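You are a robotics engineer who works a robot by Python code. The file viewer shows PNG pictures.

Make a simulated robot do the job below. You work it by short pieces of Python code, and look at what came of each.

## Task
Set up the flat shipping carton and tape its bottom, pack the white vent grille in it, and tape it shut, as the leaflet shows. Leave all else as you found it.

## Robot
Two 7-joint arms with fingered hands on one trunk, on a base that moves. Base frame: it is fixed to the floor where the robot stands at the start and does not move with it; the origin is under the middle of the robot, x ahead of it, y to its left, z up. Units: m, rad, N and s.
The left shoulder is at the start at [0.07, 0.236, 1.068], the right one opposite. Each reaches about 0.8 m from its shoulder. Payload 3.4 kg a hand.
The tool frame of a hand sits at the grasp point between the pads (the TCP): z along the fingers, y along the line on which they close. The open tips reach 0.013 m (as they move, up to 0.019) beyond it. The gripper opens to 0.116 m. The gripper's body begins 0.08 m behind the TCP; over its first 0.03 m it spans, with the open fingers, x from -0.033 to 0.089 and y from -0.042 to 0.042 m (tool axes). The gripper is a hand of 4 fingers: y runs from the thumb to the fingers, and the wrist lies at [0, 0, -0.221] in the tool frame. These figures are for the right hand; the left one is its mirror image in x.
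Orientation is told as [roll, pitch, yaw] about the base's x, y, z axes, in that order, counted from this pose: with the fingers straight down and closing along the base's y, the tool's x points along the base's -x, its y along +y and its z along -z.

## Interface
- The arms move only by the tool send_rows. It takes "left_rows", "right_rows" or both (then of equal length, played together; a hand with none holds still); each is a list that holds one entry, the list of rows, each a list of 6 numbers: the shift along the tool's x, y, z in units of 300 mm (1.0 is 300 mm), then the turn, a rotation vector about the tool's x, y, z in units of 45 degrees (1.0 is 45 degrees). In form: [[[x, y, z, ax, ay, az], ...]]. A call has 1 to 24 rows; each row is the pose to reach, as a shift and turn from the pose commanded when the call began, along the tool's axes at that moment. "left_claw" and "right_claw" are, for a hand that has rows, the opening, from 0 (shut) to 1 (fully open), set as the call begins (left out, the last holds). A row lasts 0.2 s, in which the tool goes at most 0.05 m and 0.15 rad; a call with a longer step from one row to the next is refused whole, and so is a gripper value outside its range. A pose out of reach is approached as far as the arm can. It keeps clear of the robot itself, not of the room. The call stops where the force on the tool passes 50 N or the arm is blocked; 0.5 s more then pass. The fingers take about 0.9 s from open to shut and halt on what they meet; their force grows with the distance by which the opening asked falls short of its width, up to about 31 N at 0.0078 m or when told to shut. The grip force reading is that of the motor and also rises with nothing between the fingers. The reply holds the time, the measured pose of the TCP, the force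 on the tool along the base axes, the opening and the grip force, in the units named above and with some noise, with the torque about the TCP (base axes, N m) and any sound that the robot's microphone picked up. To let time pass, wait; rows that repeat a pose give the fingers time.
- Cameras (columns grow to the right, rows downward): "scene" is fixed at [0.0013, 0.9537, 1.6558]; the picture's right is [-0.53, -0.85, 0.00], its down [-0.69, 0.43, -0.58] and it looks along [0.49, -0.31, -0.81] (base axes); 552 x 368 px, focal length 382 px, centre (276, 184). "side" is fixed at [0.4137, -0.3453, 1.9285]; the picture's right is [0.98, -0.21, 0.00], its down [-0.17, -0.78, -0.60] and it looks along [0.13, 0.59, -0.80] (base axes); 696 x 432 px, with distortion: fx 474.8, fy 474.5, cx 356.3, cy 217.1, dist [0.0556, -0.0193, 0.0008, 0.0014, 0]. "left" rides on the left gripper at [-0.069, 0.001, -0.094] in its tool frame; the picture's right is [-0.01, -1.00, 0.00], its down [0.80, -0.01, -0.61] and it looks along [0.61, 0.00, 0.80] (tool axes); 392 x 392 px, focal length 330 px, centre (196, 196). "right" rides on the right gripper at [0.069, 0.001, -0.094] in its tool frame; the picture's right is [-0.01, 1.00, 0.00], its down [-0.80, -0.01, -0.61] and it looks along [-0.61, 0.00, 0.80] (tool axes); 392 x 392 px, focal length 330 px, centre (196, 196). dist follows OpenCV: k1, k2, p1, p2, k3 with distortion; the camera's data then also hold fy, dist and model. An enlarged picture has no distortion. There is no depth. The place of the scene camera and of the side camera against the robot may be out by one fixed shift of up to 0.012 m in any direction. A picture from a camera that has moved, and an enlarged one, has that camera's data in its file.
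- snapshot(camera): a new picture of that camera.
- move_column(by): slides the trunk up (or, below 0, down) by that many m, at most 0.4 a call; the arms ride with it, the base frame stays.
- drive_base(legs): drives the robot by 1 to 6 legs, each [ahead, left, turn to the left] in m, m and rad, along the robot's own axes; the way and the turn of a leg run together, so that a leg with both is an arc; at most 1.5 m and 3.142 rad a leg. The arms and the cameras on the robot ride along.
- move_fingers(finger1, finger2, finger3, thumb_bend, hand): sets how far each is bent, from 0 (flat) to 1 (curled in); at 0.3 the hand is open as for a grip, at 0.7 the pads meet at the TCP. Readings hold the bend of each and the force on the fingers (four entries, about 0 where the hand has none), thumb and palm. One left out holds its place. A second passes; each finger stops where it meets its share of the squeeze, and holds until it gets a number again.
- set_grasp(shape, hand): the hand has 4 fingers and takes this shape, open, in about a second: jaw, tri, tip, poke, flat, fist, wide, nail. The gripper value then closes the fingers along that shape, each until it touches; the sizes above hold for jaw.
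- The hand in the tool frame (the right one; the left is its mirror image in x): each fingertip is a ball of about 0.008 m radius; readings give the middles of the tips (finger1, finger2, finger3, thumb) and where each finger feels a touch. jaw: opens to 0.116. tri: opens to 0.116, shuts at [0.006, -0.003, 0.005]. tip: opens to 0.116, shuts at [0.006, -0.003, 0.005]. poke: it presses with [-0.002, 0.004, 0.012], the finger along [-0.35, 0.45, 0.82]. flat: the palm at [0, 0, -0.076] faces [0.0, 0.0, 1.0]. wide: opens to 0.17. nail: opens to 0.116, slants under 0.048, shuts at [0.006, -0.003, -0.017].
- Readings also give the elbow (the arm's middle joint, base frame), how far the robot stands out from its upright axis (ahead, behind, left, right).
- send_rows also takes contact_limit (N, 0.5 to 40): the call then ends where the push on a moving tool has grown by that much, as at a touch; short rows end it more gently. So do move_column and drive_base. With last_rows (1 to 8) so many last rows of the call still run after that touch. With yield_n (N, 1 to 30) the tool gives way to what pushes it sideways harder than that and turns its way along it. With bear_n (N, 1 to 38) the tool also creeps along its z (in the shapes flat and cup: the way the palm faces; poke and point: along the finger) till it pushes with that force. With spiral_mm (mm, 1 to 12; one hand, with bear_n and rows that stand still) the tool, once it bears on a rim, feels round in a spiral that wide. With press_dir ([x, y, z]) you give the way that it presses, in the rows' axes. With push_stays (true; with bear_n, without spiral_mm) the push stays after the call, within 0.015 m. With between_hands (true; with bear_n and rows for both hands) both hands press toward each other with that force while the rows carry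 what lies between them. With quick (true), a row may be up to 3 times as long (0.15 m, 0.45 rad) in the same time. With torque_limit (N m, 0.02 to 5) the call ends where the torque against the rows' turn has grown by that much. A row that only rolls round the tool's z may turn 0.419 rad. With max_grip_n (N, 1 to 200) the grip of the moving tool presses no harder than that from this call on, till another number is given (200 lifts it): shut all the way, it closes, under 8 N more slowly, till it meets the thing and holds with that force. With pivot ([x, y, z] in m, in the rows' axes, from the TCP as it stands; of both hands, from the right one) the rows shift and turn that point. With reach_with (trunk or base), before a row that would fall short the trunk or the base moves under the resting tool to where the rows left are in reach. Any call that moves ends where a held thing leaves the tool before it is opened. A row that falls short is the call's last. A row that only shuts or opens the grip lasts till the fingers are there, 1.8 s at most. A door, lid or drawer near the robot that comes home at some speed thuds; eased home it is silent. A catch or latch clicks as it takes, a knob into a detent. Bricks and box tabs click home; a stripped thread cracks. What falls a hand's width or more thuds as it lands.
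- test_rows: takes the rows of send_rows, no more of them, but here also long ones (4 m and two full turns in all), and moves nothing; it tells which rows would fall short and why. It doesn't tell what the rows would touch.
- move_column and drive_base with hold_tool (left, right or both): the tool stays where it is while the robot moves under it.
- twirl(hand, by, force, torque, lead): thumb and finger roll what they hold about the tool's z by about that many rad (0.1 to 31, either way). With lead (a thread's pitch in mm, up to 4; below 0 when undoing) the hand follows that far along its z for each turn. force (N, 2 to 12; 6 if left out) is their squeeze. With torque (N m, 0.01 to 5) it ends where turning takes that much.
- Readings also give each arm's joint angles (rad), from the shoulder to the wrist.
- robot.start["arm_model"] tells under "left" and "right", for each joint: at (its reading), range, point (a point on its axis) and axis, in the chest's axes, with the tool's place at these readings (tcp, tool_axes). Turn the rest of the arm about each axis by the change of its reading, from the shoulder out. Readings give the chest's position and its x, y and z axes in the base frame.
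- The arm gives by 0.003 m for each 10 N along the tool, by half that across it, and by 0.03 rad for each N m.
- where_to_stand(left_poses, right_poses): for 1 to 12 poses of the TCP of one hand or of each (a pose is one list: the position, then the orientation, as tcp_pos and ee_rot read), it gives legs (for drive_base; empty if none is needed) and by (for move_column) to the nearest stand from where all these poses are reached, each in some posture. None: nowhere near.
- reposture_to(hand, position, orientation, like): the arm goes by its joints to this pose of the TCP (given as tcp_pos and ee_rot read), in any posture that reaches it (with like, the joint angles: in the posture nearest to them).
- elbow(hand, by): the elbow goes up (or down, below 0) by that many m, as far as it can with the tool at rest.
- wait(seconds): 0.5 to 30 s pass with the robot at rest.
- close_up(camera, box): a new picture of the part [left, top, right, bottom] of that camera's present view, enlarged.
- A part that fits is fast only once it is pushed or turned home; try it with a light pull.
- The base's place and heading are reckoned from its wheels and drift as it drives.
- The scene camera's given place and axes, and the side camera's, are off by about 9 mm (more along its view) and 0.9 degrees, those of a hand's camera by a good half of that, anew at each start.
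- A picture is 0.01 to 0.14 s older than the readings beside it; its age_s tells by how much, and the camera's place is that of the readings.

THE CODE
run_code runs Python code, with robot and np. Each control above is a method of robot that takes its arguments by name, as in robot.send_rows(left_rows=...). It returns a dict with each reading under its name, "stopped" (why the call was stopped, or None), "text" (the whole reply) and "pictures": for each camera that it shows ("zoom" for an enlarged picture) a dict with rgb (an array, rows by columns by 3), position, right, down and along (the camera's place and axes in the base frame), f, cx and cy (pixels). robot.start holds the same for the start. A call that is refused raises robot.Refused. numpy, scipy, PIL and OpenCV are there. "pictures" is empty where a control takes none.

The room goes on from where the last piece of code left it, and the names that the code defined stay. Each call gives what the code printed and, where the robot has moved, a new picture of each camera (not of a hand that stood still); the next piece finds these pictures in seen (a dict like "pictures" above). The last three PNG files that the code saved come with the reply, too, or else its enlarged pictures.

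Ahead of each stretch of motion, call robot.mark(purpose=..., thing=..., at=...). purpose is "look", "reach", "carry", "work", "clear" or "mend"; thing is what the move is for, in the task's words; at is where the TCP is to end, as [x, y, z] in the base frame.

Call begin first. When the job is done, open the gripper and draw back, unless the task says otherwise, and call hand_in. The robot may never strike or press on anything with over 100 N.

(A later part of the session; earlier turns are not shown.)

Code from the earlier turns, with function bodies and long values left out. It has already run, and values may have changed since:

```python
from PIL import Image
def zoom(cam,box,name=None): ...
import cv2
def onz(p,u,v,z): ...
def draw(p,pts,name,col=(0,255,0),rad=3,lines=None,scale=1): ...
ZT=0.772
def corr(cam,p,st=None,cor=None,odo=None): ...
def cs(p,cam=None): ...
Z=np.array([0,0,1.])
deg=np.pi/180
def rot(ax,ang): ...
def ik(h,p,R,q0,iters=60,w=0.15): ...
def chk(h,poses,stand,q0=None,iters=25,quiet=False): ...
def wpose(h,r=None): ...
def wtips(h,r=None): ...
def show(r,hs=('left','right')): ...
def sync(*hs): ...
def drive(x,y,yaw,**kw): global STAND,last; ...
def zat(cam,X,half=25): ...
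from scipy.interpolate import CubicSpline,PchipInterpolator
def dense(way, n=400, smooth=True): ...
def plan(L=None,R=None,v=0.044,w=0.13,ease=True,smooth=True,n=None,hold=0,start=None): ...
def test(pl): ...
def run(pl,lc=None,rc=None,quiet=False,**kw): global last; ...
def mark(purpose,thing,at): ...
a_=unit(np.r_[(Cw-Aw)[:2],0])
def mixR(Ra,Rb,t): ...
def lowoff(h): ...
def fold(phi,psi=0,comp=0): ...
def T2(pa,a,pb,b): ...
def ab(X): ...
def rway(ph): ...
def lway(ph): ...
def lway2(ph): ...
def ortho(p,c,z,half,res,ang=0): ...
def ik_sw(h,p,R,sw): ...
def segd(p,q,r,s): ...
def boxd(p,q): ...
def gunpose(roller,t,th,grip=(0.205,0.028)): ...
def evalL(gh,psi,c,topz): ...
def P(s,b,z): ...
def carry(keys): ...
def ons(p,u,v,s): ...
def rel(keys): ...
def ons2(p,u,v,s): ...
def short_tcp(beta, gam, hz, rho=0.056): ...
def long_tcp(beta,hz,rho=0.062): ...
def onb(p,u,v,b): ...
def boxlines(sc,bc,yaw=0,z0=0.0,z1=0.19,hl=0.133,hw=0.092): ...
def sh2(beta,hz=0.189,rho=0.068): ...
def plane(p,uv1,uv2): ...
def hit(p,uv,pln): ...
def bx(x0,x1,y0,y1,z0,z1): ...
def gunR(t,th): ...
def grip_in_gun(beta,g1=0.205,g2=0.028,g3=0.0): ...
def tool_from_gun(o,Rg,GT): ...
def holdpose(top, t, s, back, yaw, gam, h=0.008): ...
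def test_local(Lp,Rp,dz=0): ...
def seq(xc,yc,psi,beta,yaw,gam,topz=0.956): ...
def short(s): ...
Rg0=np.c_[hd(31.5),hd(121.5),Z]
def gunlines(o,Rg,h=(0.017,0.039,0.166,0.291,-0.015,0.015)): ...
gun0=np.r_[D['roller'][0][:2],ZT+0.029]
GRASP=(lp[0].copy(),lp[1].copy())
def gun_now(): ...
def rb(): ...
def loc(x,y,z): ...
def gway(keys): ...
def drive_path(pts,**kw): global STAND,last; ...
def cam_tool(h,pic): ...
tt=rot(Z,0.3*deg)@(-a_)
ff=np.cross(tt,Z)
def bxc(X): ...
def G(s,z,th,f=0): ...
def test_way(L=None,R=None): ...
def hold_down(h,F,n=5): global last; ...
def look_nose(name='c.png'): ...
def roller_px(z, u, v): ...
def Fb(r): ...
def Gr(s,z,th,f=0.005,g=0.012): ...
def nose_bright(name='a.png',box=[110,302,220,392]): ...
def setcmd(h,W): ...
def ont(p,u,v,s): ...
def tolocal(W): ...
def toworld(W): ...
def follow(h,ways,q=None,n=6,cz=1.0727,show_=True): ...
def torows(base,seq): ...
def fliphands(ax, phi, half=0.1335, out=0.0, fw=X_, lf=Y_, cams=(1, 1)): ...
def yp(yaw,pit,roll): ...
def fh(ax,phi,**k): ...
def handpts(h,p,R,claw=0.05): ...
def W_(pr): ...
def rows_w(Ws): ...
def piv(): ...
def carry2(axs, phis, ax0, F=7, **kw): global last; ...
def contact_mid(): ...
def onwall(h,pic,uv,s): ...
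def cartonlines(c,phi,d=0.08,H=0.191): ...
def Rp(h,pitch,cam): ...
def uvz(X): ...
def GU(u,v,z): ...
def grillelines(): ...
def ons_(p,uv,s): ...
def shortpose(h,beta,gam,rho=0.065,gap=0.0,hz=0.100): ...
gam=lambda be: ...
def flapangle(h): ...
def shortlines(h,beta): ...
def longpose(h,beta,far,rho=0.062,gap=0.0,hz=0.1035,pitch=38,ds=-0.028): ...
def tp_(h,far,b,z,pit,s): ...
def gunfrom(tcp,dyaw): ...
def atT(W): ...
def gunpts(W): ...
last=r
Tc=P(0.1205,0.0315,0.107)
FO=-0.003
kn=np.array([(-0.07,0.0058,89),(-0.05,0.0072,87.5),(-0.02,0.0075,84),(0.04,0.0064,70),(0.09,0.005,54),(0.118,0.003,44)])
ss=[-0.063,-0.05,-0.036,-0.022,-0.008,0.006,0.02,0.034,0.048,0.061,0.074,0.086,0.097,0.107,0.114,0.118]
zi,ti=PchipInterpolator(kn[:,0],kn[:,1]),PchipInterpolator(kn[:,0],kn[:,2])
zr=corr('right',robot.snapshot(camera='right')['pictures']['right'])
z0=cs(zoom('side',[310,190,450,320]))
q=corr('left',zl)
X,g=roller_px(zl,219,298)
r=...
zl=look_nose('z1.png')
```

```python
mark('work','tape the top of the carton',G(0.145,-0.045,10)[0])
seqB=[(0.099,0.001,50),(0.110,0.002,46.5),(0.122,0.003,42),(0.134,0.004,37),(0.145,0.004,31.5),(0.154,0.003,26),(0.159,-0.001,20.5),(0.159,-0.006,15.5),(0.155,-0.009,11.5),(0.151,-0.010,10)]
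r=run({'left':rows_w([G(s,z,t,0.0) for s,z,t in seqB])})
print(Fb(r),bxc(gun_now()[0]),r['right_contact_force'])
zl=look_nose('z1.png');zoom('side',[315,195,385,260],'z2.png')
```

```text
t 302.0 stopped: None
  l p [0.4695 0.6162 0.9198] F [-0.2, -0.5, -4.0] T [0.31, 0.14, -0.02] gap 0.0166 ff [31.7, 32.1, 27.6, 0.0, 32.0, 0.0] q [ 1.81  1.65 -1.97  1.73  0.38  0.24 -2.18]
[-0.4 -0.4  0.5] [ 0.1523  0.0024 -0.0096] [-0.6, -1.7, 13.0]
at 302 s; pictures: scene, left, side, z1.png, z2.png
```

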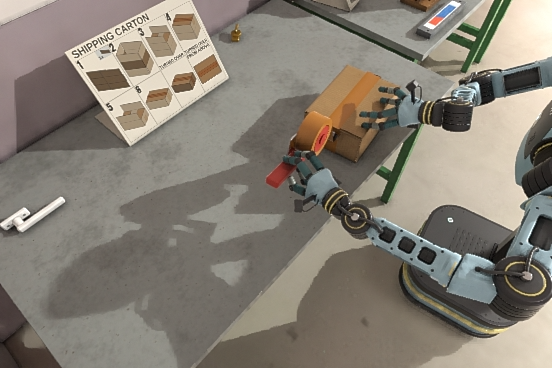

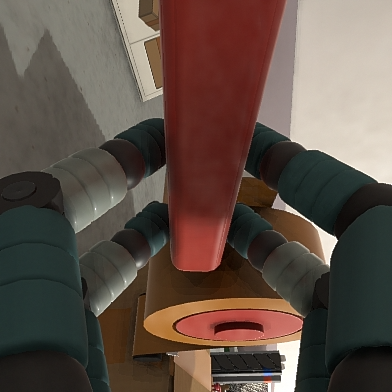

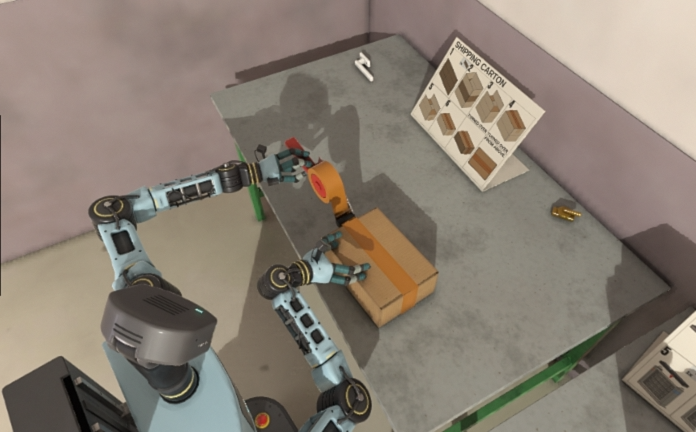

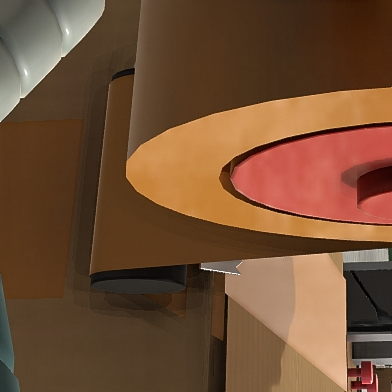

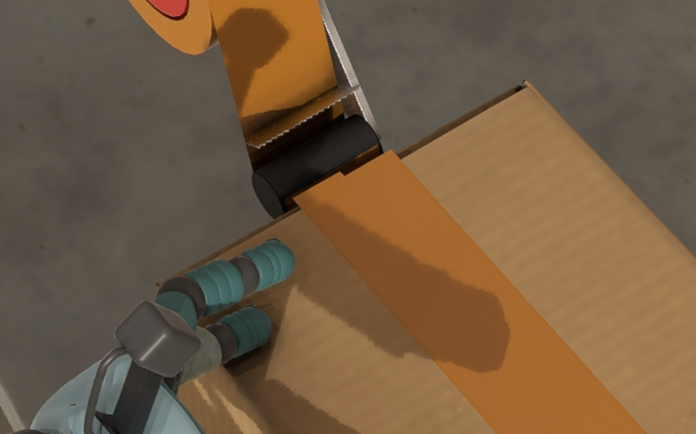

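```python
X,g=roller_px(zl,138,284);print('roller',bxc(X),g)
down=[(0.144,-0.010,10),(0.144,-0.02,10),(0.144,-0.03,11),(0.144,-0.042,12)]
cut=[(0.139,-0.042,25),(0.134,-0.041,38),(0.1255,-0.041,52),(0.116,-0.033,52),(0.142,-0.042,52),(0.19,-0.025,48)]
print(test_way(L=[G(s,z,t) for s,z,t in down+cut]))
follow('left',[tolocal(G(s,z,t)) for s,z,t in down+cut],cz=last['chest position'][2]);print(last['left_elbow'],last['chest position'])
```

```text
roller [ 0.1549  0.002  -0.0187] [-0.0094  0.001   0.0269]
every row is in reach
l err 0.000 [ 1.7   1.62 -1.88  1.71  0.44  0.25 -2.23] elb [0.08 0.51 0.99]
l err 0.000 [ 1.61  1.61 -1.82  1.71  0.56  0.27 -2.35] elb [0.08 0.51 0.99]
l err 0.000 [ 1.53  1.61 -1.76  1.71  0.61  0.28 -2.42] elb [0.09 0.51 0.99]
l err 0.000 [ 1.46  1.6  -1.72  1.7   0.68  0.28 -2.51] elb [0.09 0.51 0.99]
l err 0.000 [ 1.16  1.64 -1.27  1.83 -0.31  0.1  -1.69] elb [0.08 0.51 1.  ]
l err 0.000 [ 0.02  2.   -0.22  1.95 -1.15 -0.13 -0.7 ] elb [0.09 0.48 1.1 ]
l err 0.000 [-0.08  2.45 -0.16  2.05 -0.76 -0.3  -0.91] elb [0.11 0.41 1.2 ]
l err 0.000 [-0.07  2.43 -0.12  2.06 -0.61 -0.26 -1.07] elb [0.11 0.41 1.19]
l err 0.000 [-0.04  2.29 -0.15  2.02 -0.62 -0.19 -1.19] elb [0.1  0.44 1.17]
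l err 0.000 [ 0.14  2.   -0.21  1.87 -0.74  0.07 -1.26] elb [0.08 0.49 1.1 ]
[-0.02, 0.4571, 0.9853] [0.1171, -0.0358, 0.9908]
at 302 s; pictures: scene, side
```

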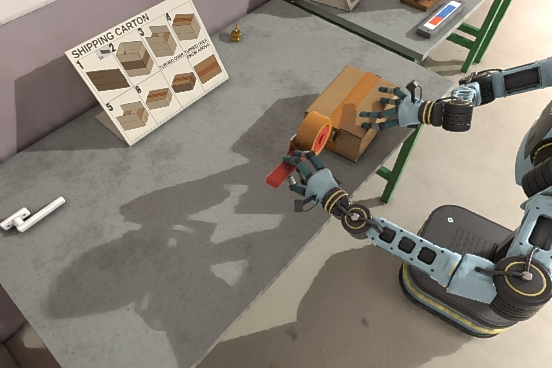

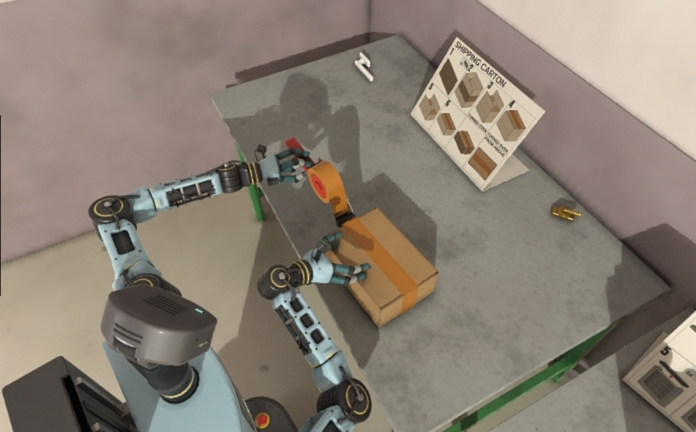

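```python
p,R=wpose('left')
steps=[(0.004,0),(0.008,0.001),(0.0095,0.002),(0.0105,0.002),(0.0105,0.002),(0.0105,0.002),(0.0105,-0.002),(0.0105,-0.008),(0.0105,-0.014),(0.0105,-0.020),(0.0105,-0.025),(0.0105,-0.028),(0.0105,-0.028)]
rows=[[float(x) for x in np.r_[R.T@(-a*tt+z*Z-0.001*ff)/0.3,0,0,0]] for a,z in steps]
r=robot.send_rows(left_rows=[rows],bear_n=6.5,press_dir=[float(x) for x in R.T@(-tt)]);last=r;sync('left');show(r,('left',))
print(Fb(r),bxc(gun_now()[0]),r['right_contact_force'])
zl=look_nose('z1.png');zoom('scene',[285,90,365,170],'z2.png')
```

```text
t 305.0 stopped: None
  l p [0.4741 0.6036 0.891 ] F [-2.8, 6.4, -3.2] T [0.72, 0.34, -0.08] gap 0.0165 ff [30.3, 34.8, 25.8, 0.0, 34.4, 0.0] q [ 1.88  1.64 -2.13  1.76  0.74  0.24 -2.58]
[7.  0.  1.3] [ 0.1399  0.0018 -0.0413] [-0.3, -3.9, 12.2]
at 305 s; pictures: scene, left, side, z1.png, z2.png
```

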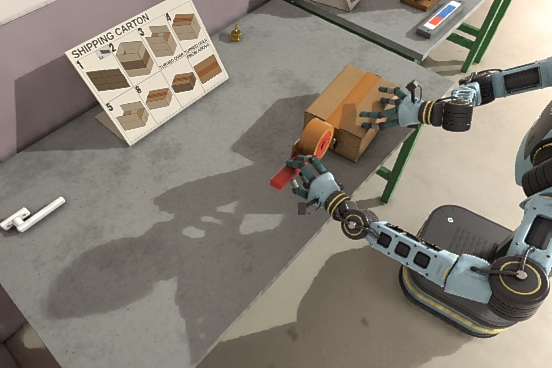

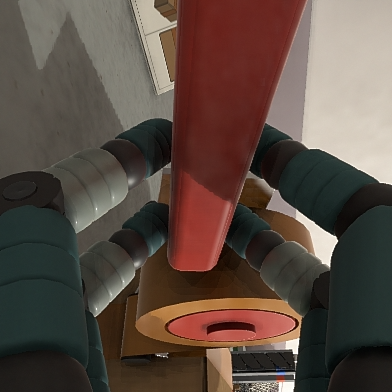

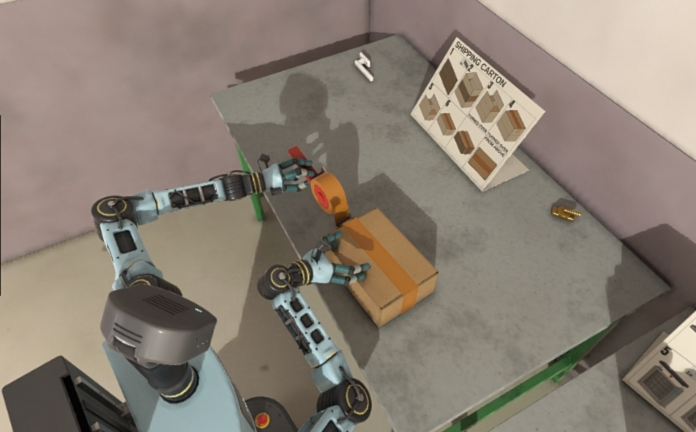

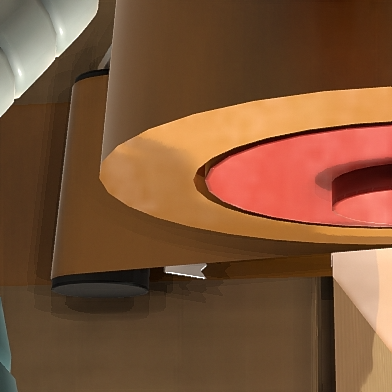

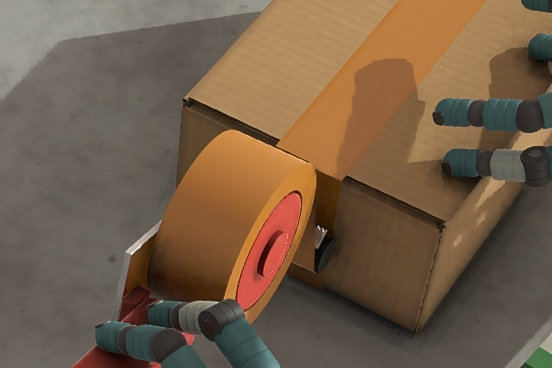

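```python
X,g=roller_px(zl,100,288);print('roller',bxc(X),g)
seqC=[(0.140,-0.040,14),(0.139,-0.038,20),(0.137,-0.037,26),(0.135,-0.037,32),(0.132,-0.037,38),(0.129,-0.037,44),(0.126,-0.037,49),(0.122,-0.036,52),(0.118,-0.034,52),(0.116,-0.033,52),(0.116,-0.033,52),(0.116,-0.033,52)]
pl={'left':rows_w([G(s,z,t,0.0) for s,z,t in seqC])};test(pl)
mark('work','cut the tape',G(0.116,-0.033,52)[0])
r=run(pl)
print(Fb(r),r.get('left_mean force'),bxc(gun_now()[0]),r['right_contact_force'])
zl=look_nose('z1.png');zoom('scene',[285,80,365,160],'z2.png');zoom('side',[315,190,385,255],'z3.png')
```

```text
roller [ 0.1439 -0.0005 -0.0574] [-0.0166  0.001   0.0287]
rows 12 | every row is in reach
left fingertips at the last pose, as now bent (base frame): [[0.521, 0.519, 1.016], [0.518, 0.496, 0.986], [0.527, 0.474, 1.006], [0.531, 0.497, 1.034]]
t 308.1 stopped: None
  l p [0.5195 0.498  1.0139] F [-2.3, 5.1, -2.4] T [0.92, 0.5, -0.14] gap 0.0172 ff [28.6, 38.9, 24.8, 0.0, 36.5, 0.0] q [ 0.75  1.43 -0.44  2.09 -2.15  0.69 -0.26]
[ 5.6 -0.   2.1] [-2.41, 5.46, -2.25] [ 0.1168 -0.0016 -0.0298] [-0.5, -2.9, 12.1]
at 308 s; pictures: scene, left, side, z1.png, z2.png, z3.png
```

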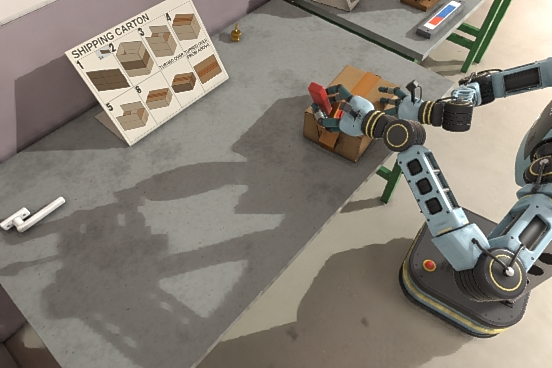

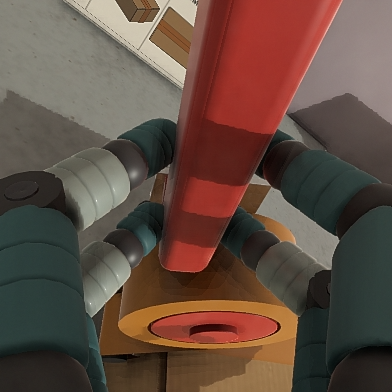

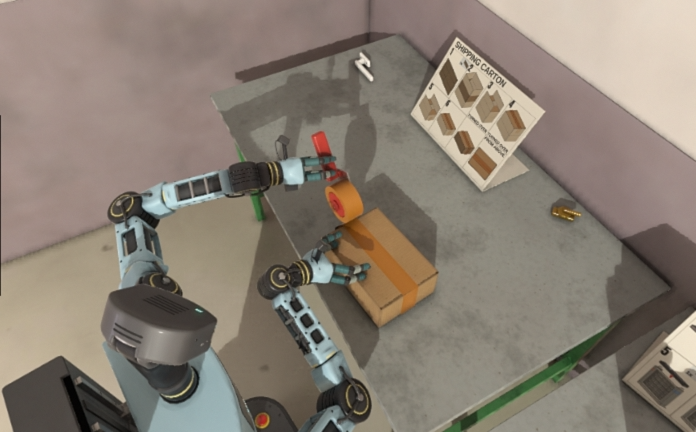

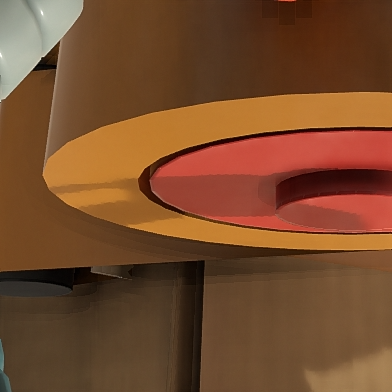

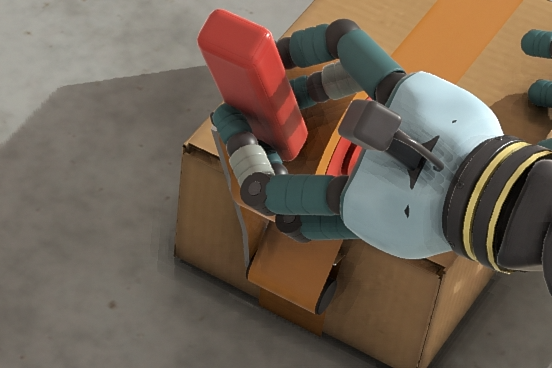

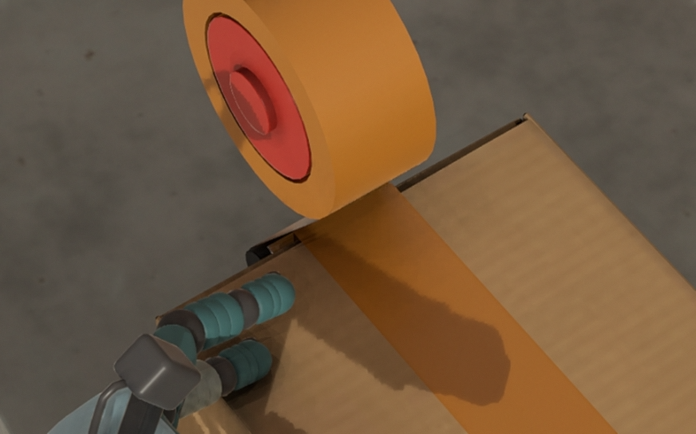

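```python
mark('clear','tape gun',G(0.185,-0.025,48)[0])
r=run({'left':rows_w([G(s,z,t,0.0) for s,z,t in((0.124,-0.036,52),(0.138,-0.039,52),(0.156,-0.036,51),(0.174,-0.029,49),(0.183,-0.025,48))])})
print(Fb(r),bxc(gun_now()[0]),r['right_contact_force'])
zl=look_nose('z1.png');zoom('scene',[285,85,365,165],'z2.png');zoom('side',[310,185,380,250],'z3.png')
```

```text
t 309.6 stopped: None
  l p [0.4898 0.5719 1.012 ] F [0.3, 0.2, -3.1] T [0.26, 0.12, 0.0] gap 0.0171 ff [30.8, 30.6, 27.5, 0.1, 31.4, 0.0] q [ 0.66  1.65 -0.48  1.92 -1.65  0.39 -0.58]
[0.1 0.4 1.4] [ 0.1804  0.0001 -0.0215] [-0.4, -1.9, 12.8]
at 310 s; pictures: scene, left, side, z1.png, z2.png, z3.png
```

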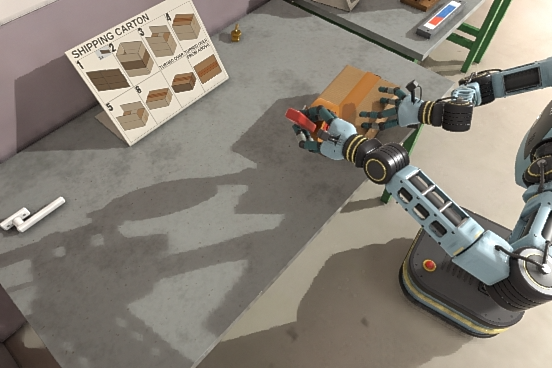

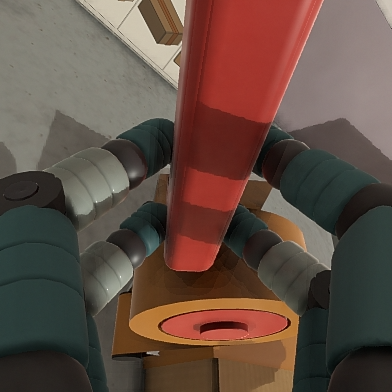

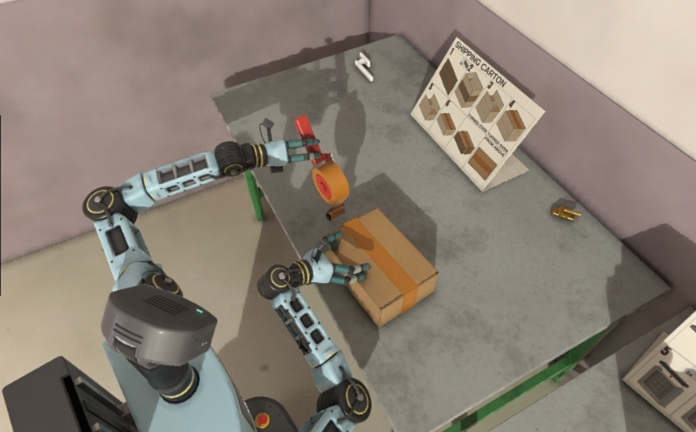

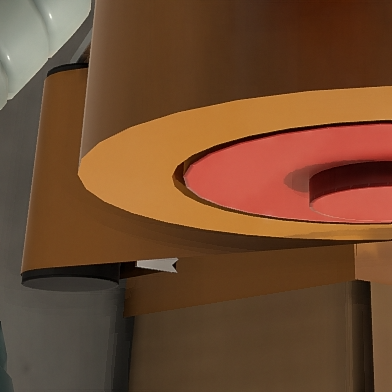

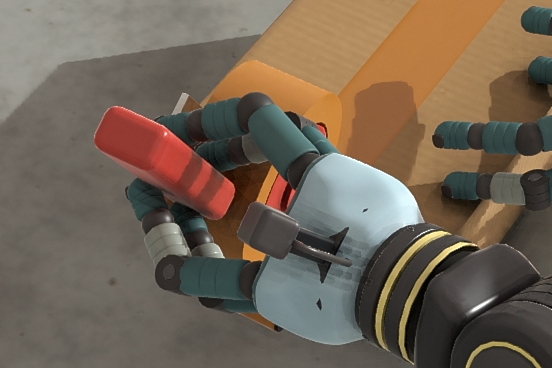

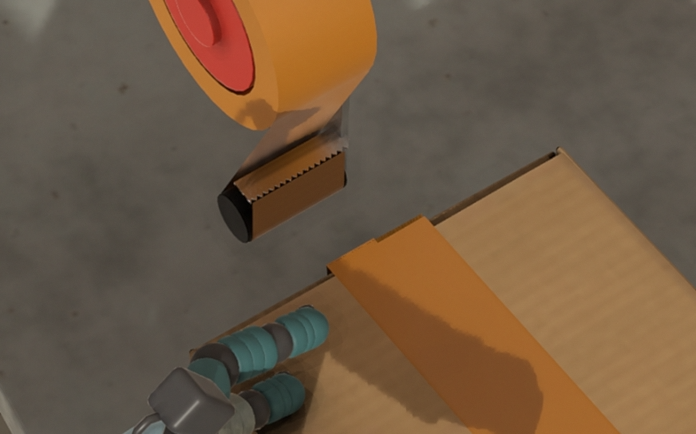

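```python
mark('clear','shipping carton',wpose('right')[0]+0.085*Z)
r=robot.move_column(by=0.085);last=r;sync();show(r);print(r['chest position'])
za=zoom('side',[305,190,455,335],'z1.png');zb=zoom('scene',[290,50,410,170],'z2.png')
```

```text
t 311.3 stopped: None
  l p [0.4895 0.5723 1.0947] F [-0.1, -0.3, -4.3] T [0.23, 0.14, 0.02] gap 0.0172 ff [33.2, 30.5, 27.5, 0.1, 33.4, 0.0] q [ 0.64  1.67 -0.46  1.92 -1.65  0.38 -0.58]
  r p [0.5308 0.2963 0.9692] F [-0.2, 0.7, -0.1] T [-0.01, 0.02, -0.01] gap 0.1033 ff [0.0, 0.0, 0.1, 0.0, 0.0, 0.0] q [ 0.98 -0.21 -1.23  1.64 -0.29 -1.76  2.74]
[0.1213, -0.0344, 1.0756]
at 311 s; pictures: scene, right, left, side, z1.png, z2.png
```

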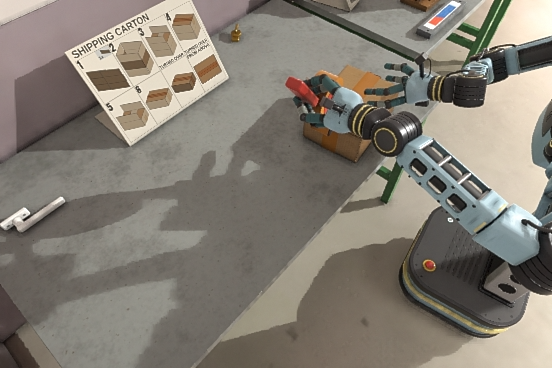

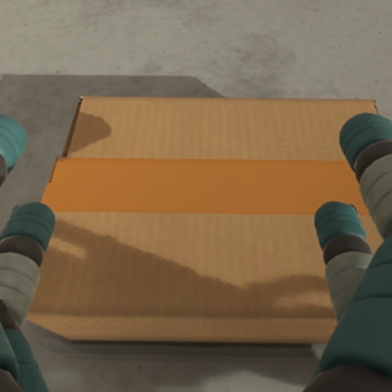

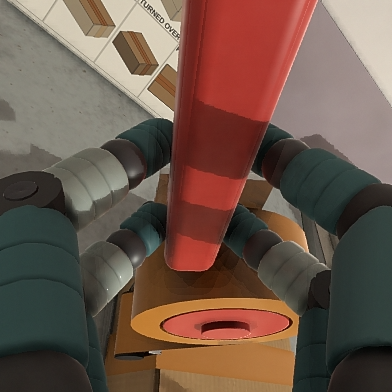

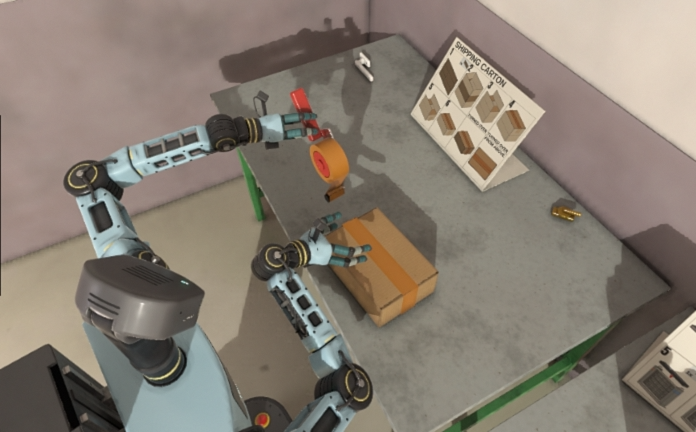

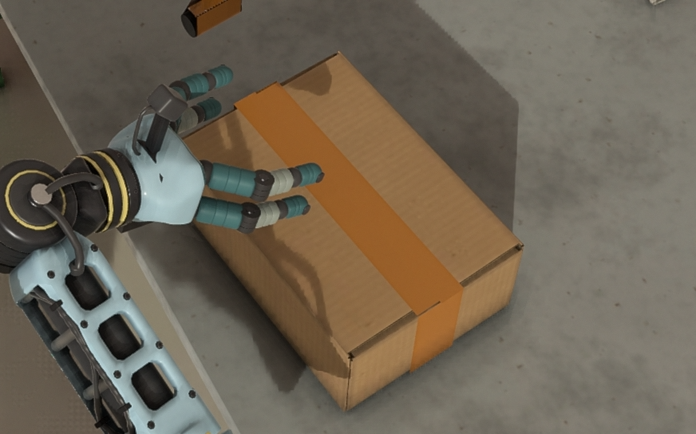

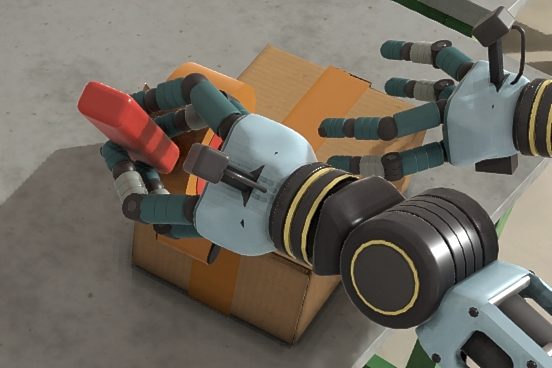

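```python
print(last['right_elbow'])
stK=P(0.11,-0.29,0);RK=rot(Z,23.6*deg)
Rhome=rot(Z,4.5*deg)@GRASP[1];phome=np.r_[GRASP[0][:2],0.7884]
lK=(RK.T@(phome-np.r_[stK[:2],0]),RK.T@Rhome);print(lK[0])
Lpre=toworld((np.r_[lK[0][:2],0.945],lK[1]))
p0,R0w=wpose('left')
Wl=[(p0+0.02*Z+0.03*a_,mixR(R0w,Lpre[1],0.35)),(p0*0.5+Lpre[0]*0.5+0.015*Z,mixR(R0w,Lpre[1],0.8)),Lpre]
Wr=[toworld(w) for w in[(np.array([0.52,0.02,1.02]),yp(26,31,0)),(np.array([0.49,-0.14,1.05]),yp(45,40,0)),(np.array([0.44,-0.29,1.05]),yp(52,45,0))]]
pl=plan(L=Wl,R=Wr);test(pl)
for a,b in zip(pl['left'],pl['right']):
    A,o=gunpts(W_(a));A2=np.vstack([A]+list(handpts('left',*W_(a),0.15).values()));B=np.vstack(list(handpts('right',*W_(b),0.9).values()))
    print('roller',ab(o).round(3),'R',ab(W_(b)[0]).round(3),'d %.3f'%np.linalg.norm(A2[:,None]-B[None],axis=2).min(),'zmin %.3f'%(A[:,2].min()-ZT))
follow('right',[tolocal(w) for w in Wr]);
print(test_way(L=Wl+[toworld(lK)],R=Wr+[Wr[-1]]))
```

```text
[0.4448, -0.0539, 0.9383]
[0.6213 0.1432 0.7884]
rows 16 | every row is in reach
left fingertips at the last pose, as now bent (base frame): [[0.6, 0.353, 0.936], [0.618, 0.322, 0.948], [0.643, 0.341, 0.949], [0.625, 0.372, 0.935]]
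right fingertips at the last pose, as now bent (base frame): [[0.699, -0.118, 1.061], [0.692, -0.144, 1.034], [0.576, -0.116, 1.034], [0.582, -0.091, 1.061]]
roller [-0.055  0.025  0.178] R [ 0.102 -0.039  0.217] d 0.086 zmin 0.165
roller [-0.041  0.017  0.194] R [ 0.122 -0.036  0.228] d 0.089 zmin 0.178
roller [-0.026  0.01   0.208] R [ 0.144 -0.035  0.239] d 0.093 zmin 0.190
roller [-0.009  0.004  0.221] R [ 0.168 -0.035  0.249] d 0.096 zmin 0.200
roller [0.009 0.001 0.233] R [ 0.193 -0.036  0.258] d 0.102 zmin 0.211
roller [ 0.027 -0.001  0.244] R [ 0.216 -0.037  0.264] d 0.107 zmin 0.220
roller [0.046 0.001 0.25 ] R [ 0.24  -0.04   0.271] d 0.113 zmin 0.225
roller [0.068 0.005 0.251] R [ 0.265 -0.044  0.277] d 0.122 zmin 0.225
roller [0.091 0.011 0.25 ] R [ 0.292 -0.048  0.283] d 0.134 zmin 0.223
roller [0.114 0.019 0.247] R [ 0.319 -0.053  0.287] d 0.149 zmin 0.220
roller [0.136 0.029 0.244] R [ 0.345 -0.059  0.29 ] d 0.166 zmin 0.217
roller [0.16  0.04  0.239] R [ 0.375 -0.067  0.291] d 0.188 zmin 0.212
roller [0.194 0.052 0.225] R [ 0.416 -0.079  0.291] d 0.216 zmin 0.198
roller [0.23  0.064 0.209] R [ 0.458 -0.092  0.291] d 0.245 zmin 0.183
roller [0.266 0.076 0.193] R [ 0.498 -0.105  0.291] d 0.275 zmin 0.168
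roller [0.282 0.082 0.186] R [ 0.514 -0.112  0.291] d 0.282 zmin 0.161
r err 0.000 [ 0.87  0.16 -0.72  2.1   0.33 -1.64  2.13] elb [ 0.29 -0.26  0.91]
r err 0.000 [ 0.83  0.59 -0.21  2.15  1.19 -1.72  1.69] elb [ 0.26 -0.39  0.94]
r err 0.000 [ 0.54  1.02  0.22  2.04  1.7  -1.74  1.31] elb [ 0.16 -0.47  0.97]
every row is in reach
at 311 s; pictures: scene, side
```

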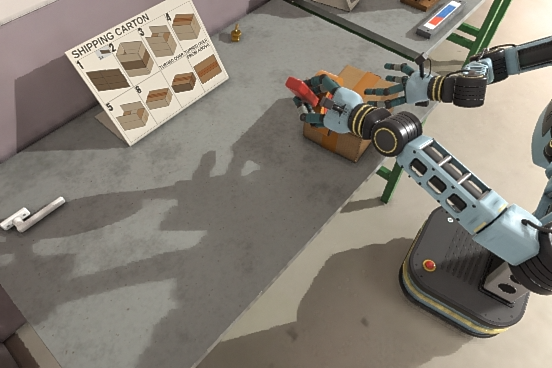

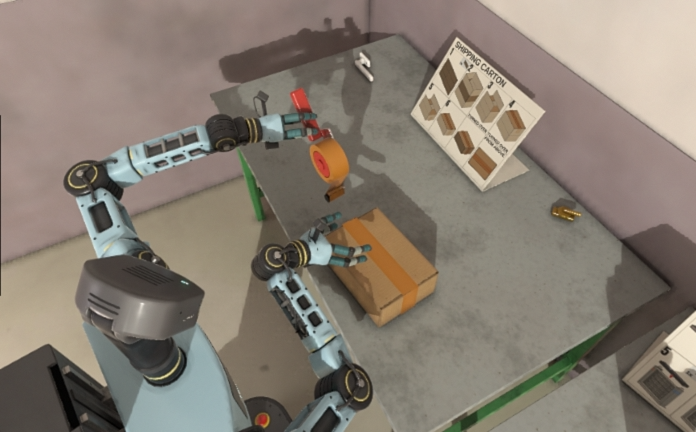

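```python
mark('carry','tape gun',phome)
r=run(pl)
print(r['right_elbow'],r['left_elbow'])
if not r['stopped'] and r['right_elbow'][2]>0.92:
    v=P(0.125,-0.405,0)
    r=drive_path([(v[0],v[1],23.8),(stK[0],stK[1],23.6)])
    print(ab(rb()[0]),wpose('left')[0]-phome)
```

```text
t 315.4 stopped: None
  l p [0.6214 0.3476 0.9469] F [-0.7, -0.5, -4.0] T [0.25, 0.25, 0.02] gap 0.0172 ff [32.4, 28.8, 27.4, 0.0, 34.0, 0.0] q [ 1.4   0.35 -0.87  0.98 -1.86  1.78  0.75]
  r p [ 0.6342 -0.1217  1.0535] F [0.5, -0.7, -0.2] T [0.01, 0.0, -0.01] gap 0.1033 ff [0.0, 0.1, 0.0, 0.1, 0.0, 0.1] q [ 0.48  1.06  0.28  2.06  1.74 -1.72  1.3 ]
[0.4515, -0.4094, 0.9783] [0.293, 0.3836, 1.0483]
t 318.2 stopped: None
  l p [0.8252 0.5577 0.9459] F [-0.6, 0.6, -4.1] T [0.25, 0.28, 0.0] gap 0.0171 ff [31.9, 29.0, 27.6, 0.0, 33.6, 0.1] q [ 1.4   0.35 -0.87  0.97 -1.86  1.78  0.75]
  r p [0.8327 0.0891 1.0517] F [-0.6, -1.1, -0.1] T [0.01, -0.02, 0.0] gap 0.1033 ff [0.0, 0.1, 0.1, 0.0, 0.1, 0.0] q [ 0.47  1.06  0.28  2.06  1.74 -1.72  1.3 ]
[0.3163, 0.1791, 0.409]
[ 0.1103 -0.2856 -0.7595] [ 0.0028 -0.0024  0.1575]
at 318 s; pictures: scene, right, left, side
```

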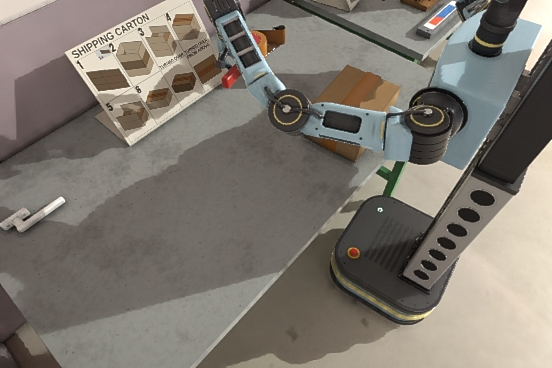

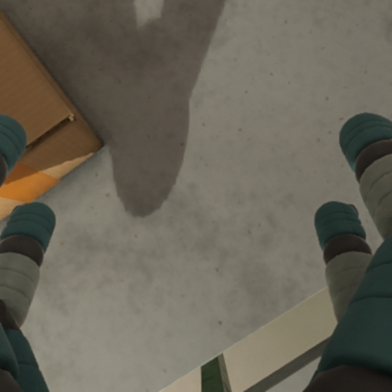

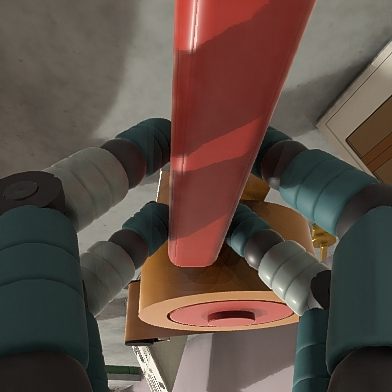

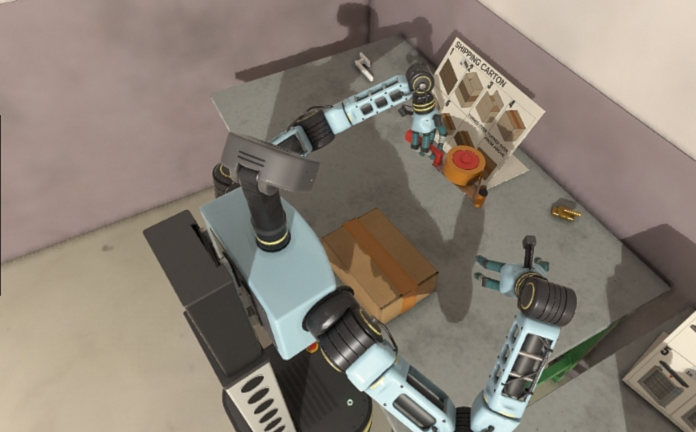

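```python
r=run(plan(L=[(phome+0.024*Z,Rhome)],v=0.04))
r=run(plan(L=[(phome-0.003*Z,Rhome)],v=0.005,ease=False),contact_limit=4.5)
print(wpose('left')[0]-phome)
zb=cs(zoom('side',[400,120,520,230]));draw(zb,None,'z1.png',lines=gunlines(gun0,Rg0))
```

```text
t 320.4 stopped: None
  l p [0.8189 0.5623 0.8122] F [-0.1, 0.1, -3.2] T [0.23, 0.27, 0.0] gap 0.0171 ff [31.9, 28.7, 27.6, 0.1, 33.1, 0.1] q [ 1.16  0.41 -0.93  1.04 -1.9   1.54  0.7 ]
t 322.4 stopped: stopped in row 6 (left hand): the force on the tool changed by as much as was asked; the commanded pose now lies on the row's line, as far along as the tool got
  l p [0.8201 0.5618 0.79  ] F [-0.7, -0.1, -1.0] T [-0.03, -0.04, 0.0] gap 0.0171 ff [28.2, 32.4, 30.0, 0.0, 30.9, 0.0] q [ 1.12  0.41 -0.93  1.02 -1.9   1.49  0.67]
[-0.0023  0.0017  0.0016]
at 322 s; pictures: scene, left, side, z1.png
```

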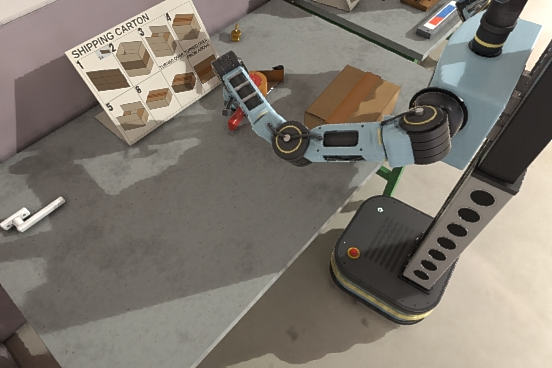

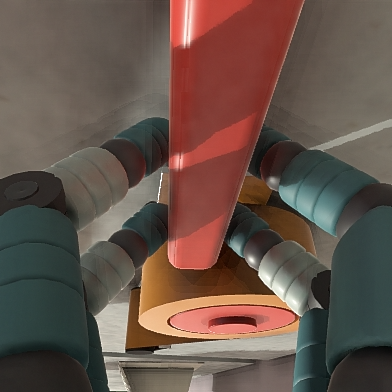

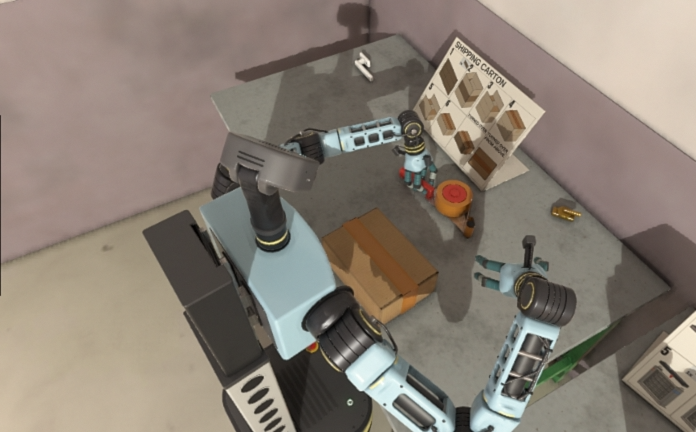

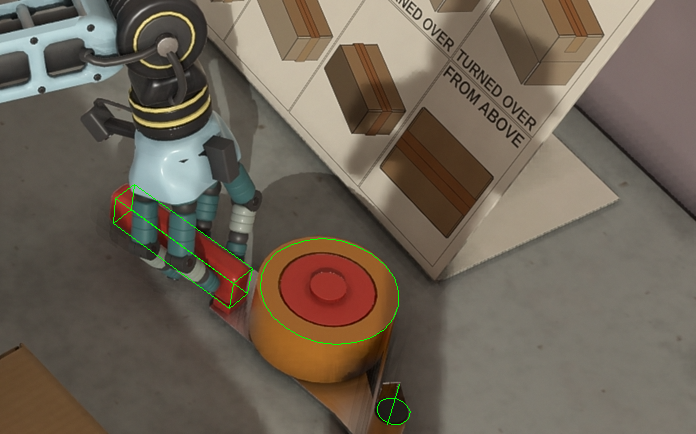

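```python
p0,R0w=wpose('left');p0=p0-0.001*Z
endL=(loc(0.47,0.33,0.99),R0w)
st={'left':rows_w([(p0,R0w)])[0]}
pl2=plan(L=[(p0+0.07*Z,R0w),(p0*0.5+endL[0]*0.5+0.045*Z,R0w),endL],start=st)
pl={'left':rows_w([(p0,R0w)]*3)+pl2['left']};test(pl)
mark('clear','tape gun',endL[0])
r=run(pl,lc=0.7)
zoom('side',[305,190,455,335],'z1.png');zoom('scene',[290,50,410,170],'z2.png')
zb=cs(zoom('side',[390,120,600,250]));draw(zb,None,'z3.png',lines=gunlines(gun0,Rg0))
```

```text
rows 12 | every row is in reach
left fingertips at the last pose, as now bent (base frame): [[0.597, 0.671, 0.982], [0.617, 0.641, 0.995], [0.642, 0.659, 0.995], [0.622, 0.689, 0.983]]
t 327.2 stopped: None
  l p [0.6187 0.6682 0.9904] F [-0.2, -0.1, -0.5] T [0.05, -0.02, 0.01] gap 0.0807 ff [0.1, 0.0, 0.1, 0.0, 0.0, 0.0] q [ 1.22  1.12 -0.73  1.66 -1.44  1.89  0.77]
at 327 s; pictures: scene, left, side, z1.png, z2.png, z3.png
```

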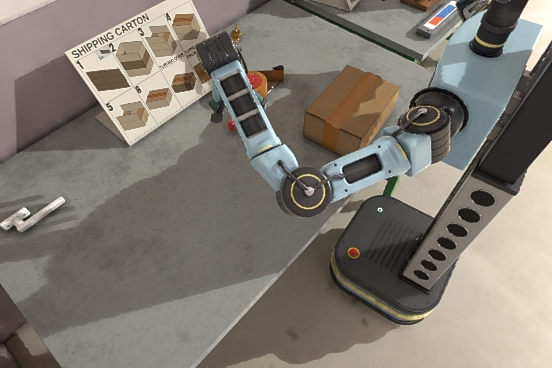

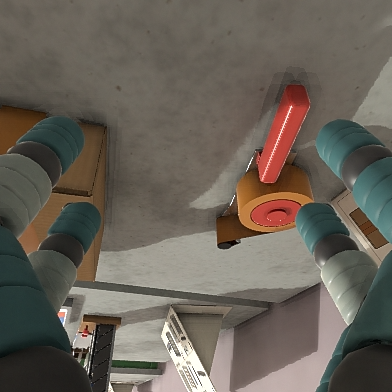

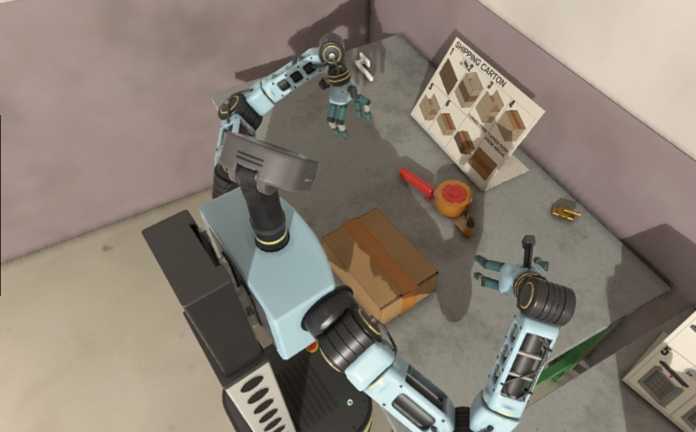

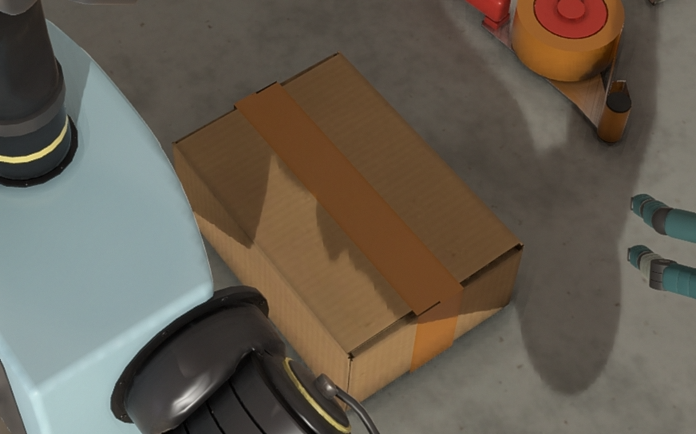

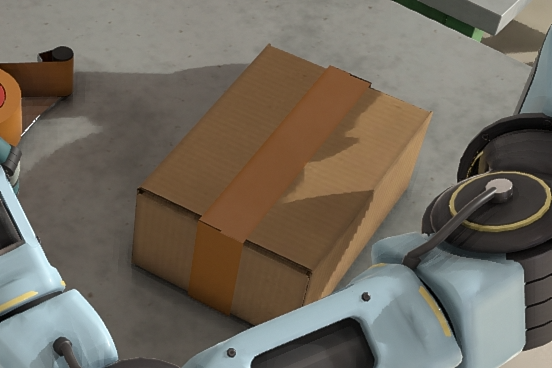

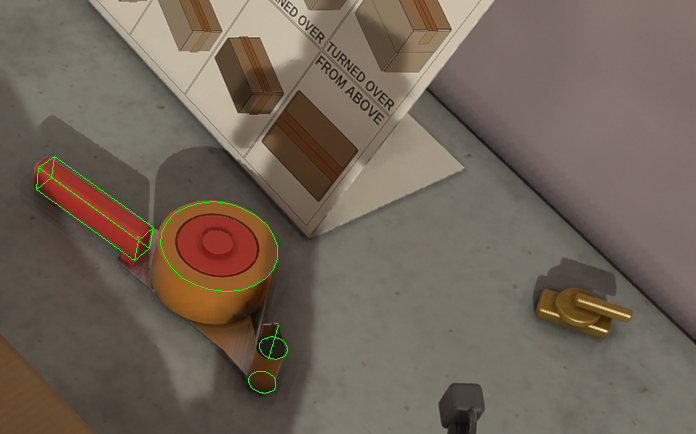

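```python
for i,c in enumerate(('scene','side')):
    a=robot.start['pictures'][c]['rgb'];b=robot.snapshot(camera=c)['pictures'][c]['rgb']
    Image.fromarray(np.vstack([a,b])).save('z%d.png'%(i+1))
print(last['text'][-300:])
```

```text
.269]
trunk travel left (down, up): [-0.583, 0.357]
robot x, y, heading: [0.3163, 0.1791, 0.409]
stands out: [0.543, 0.263, 0.545, 0.55]
chest position: [0.317, 0.1824, 1.0763]
chest axes: [[0.9159, 0.4015, -0.0022], [-0.4015, 0.9159, 0.0], [0.0021, 0.0009, 1.0]]
stops so far: 1, the hardest at 59 N
at 327 s; pictures: z1.png, z2.png
```

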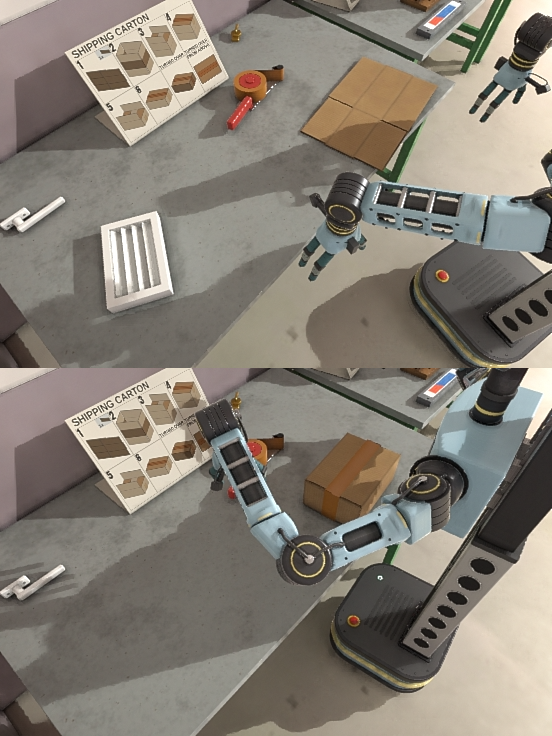

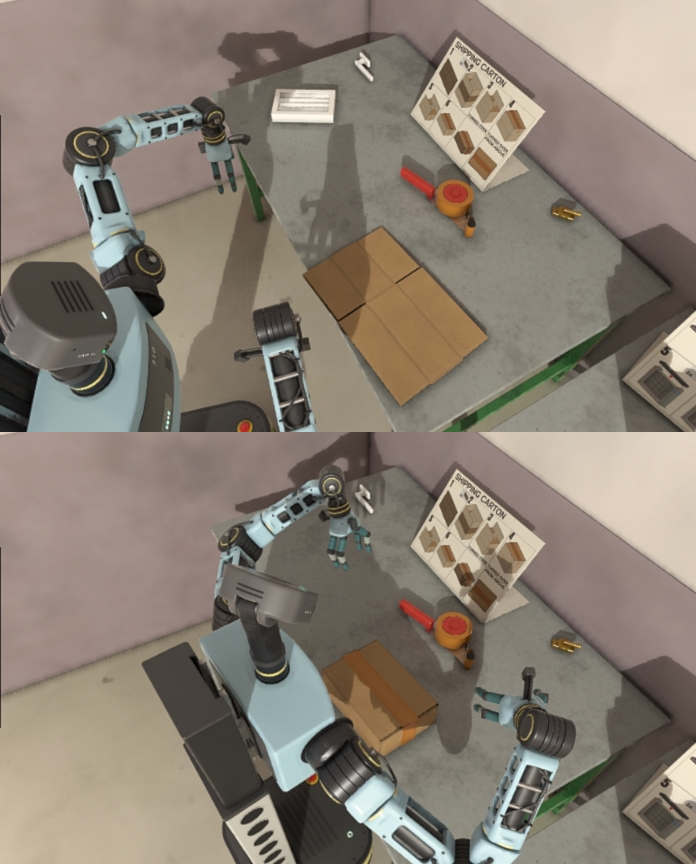

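Request:
hand_in()

```text
Handed in.
```

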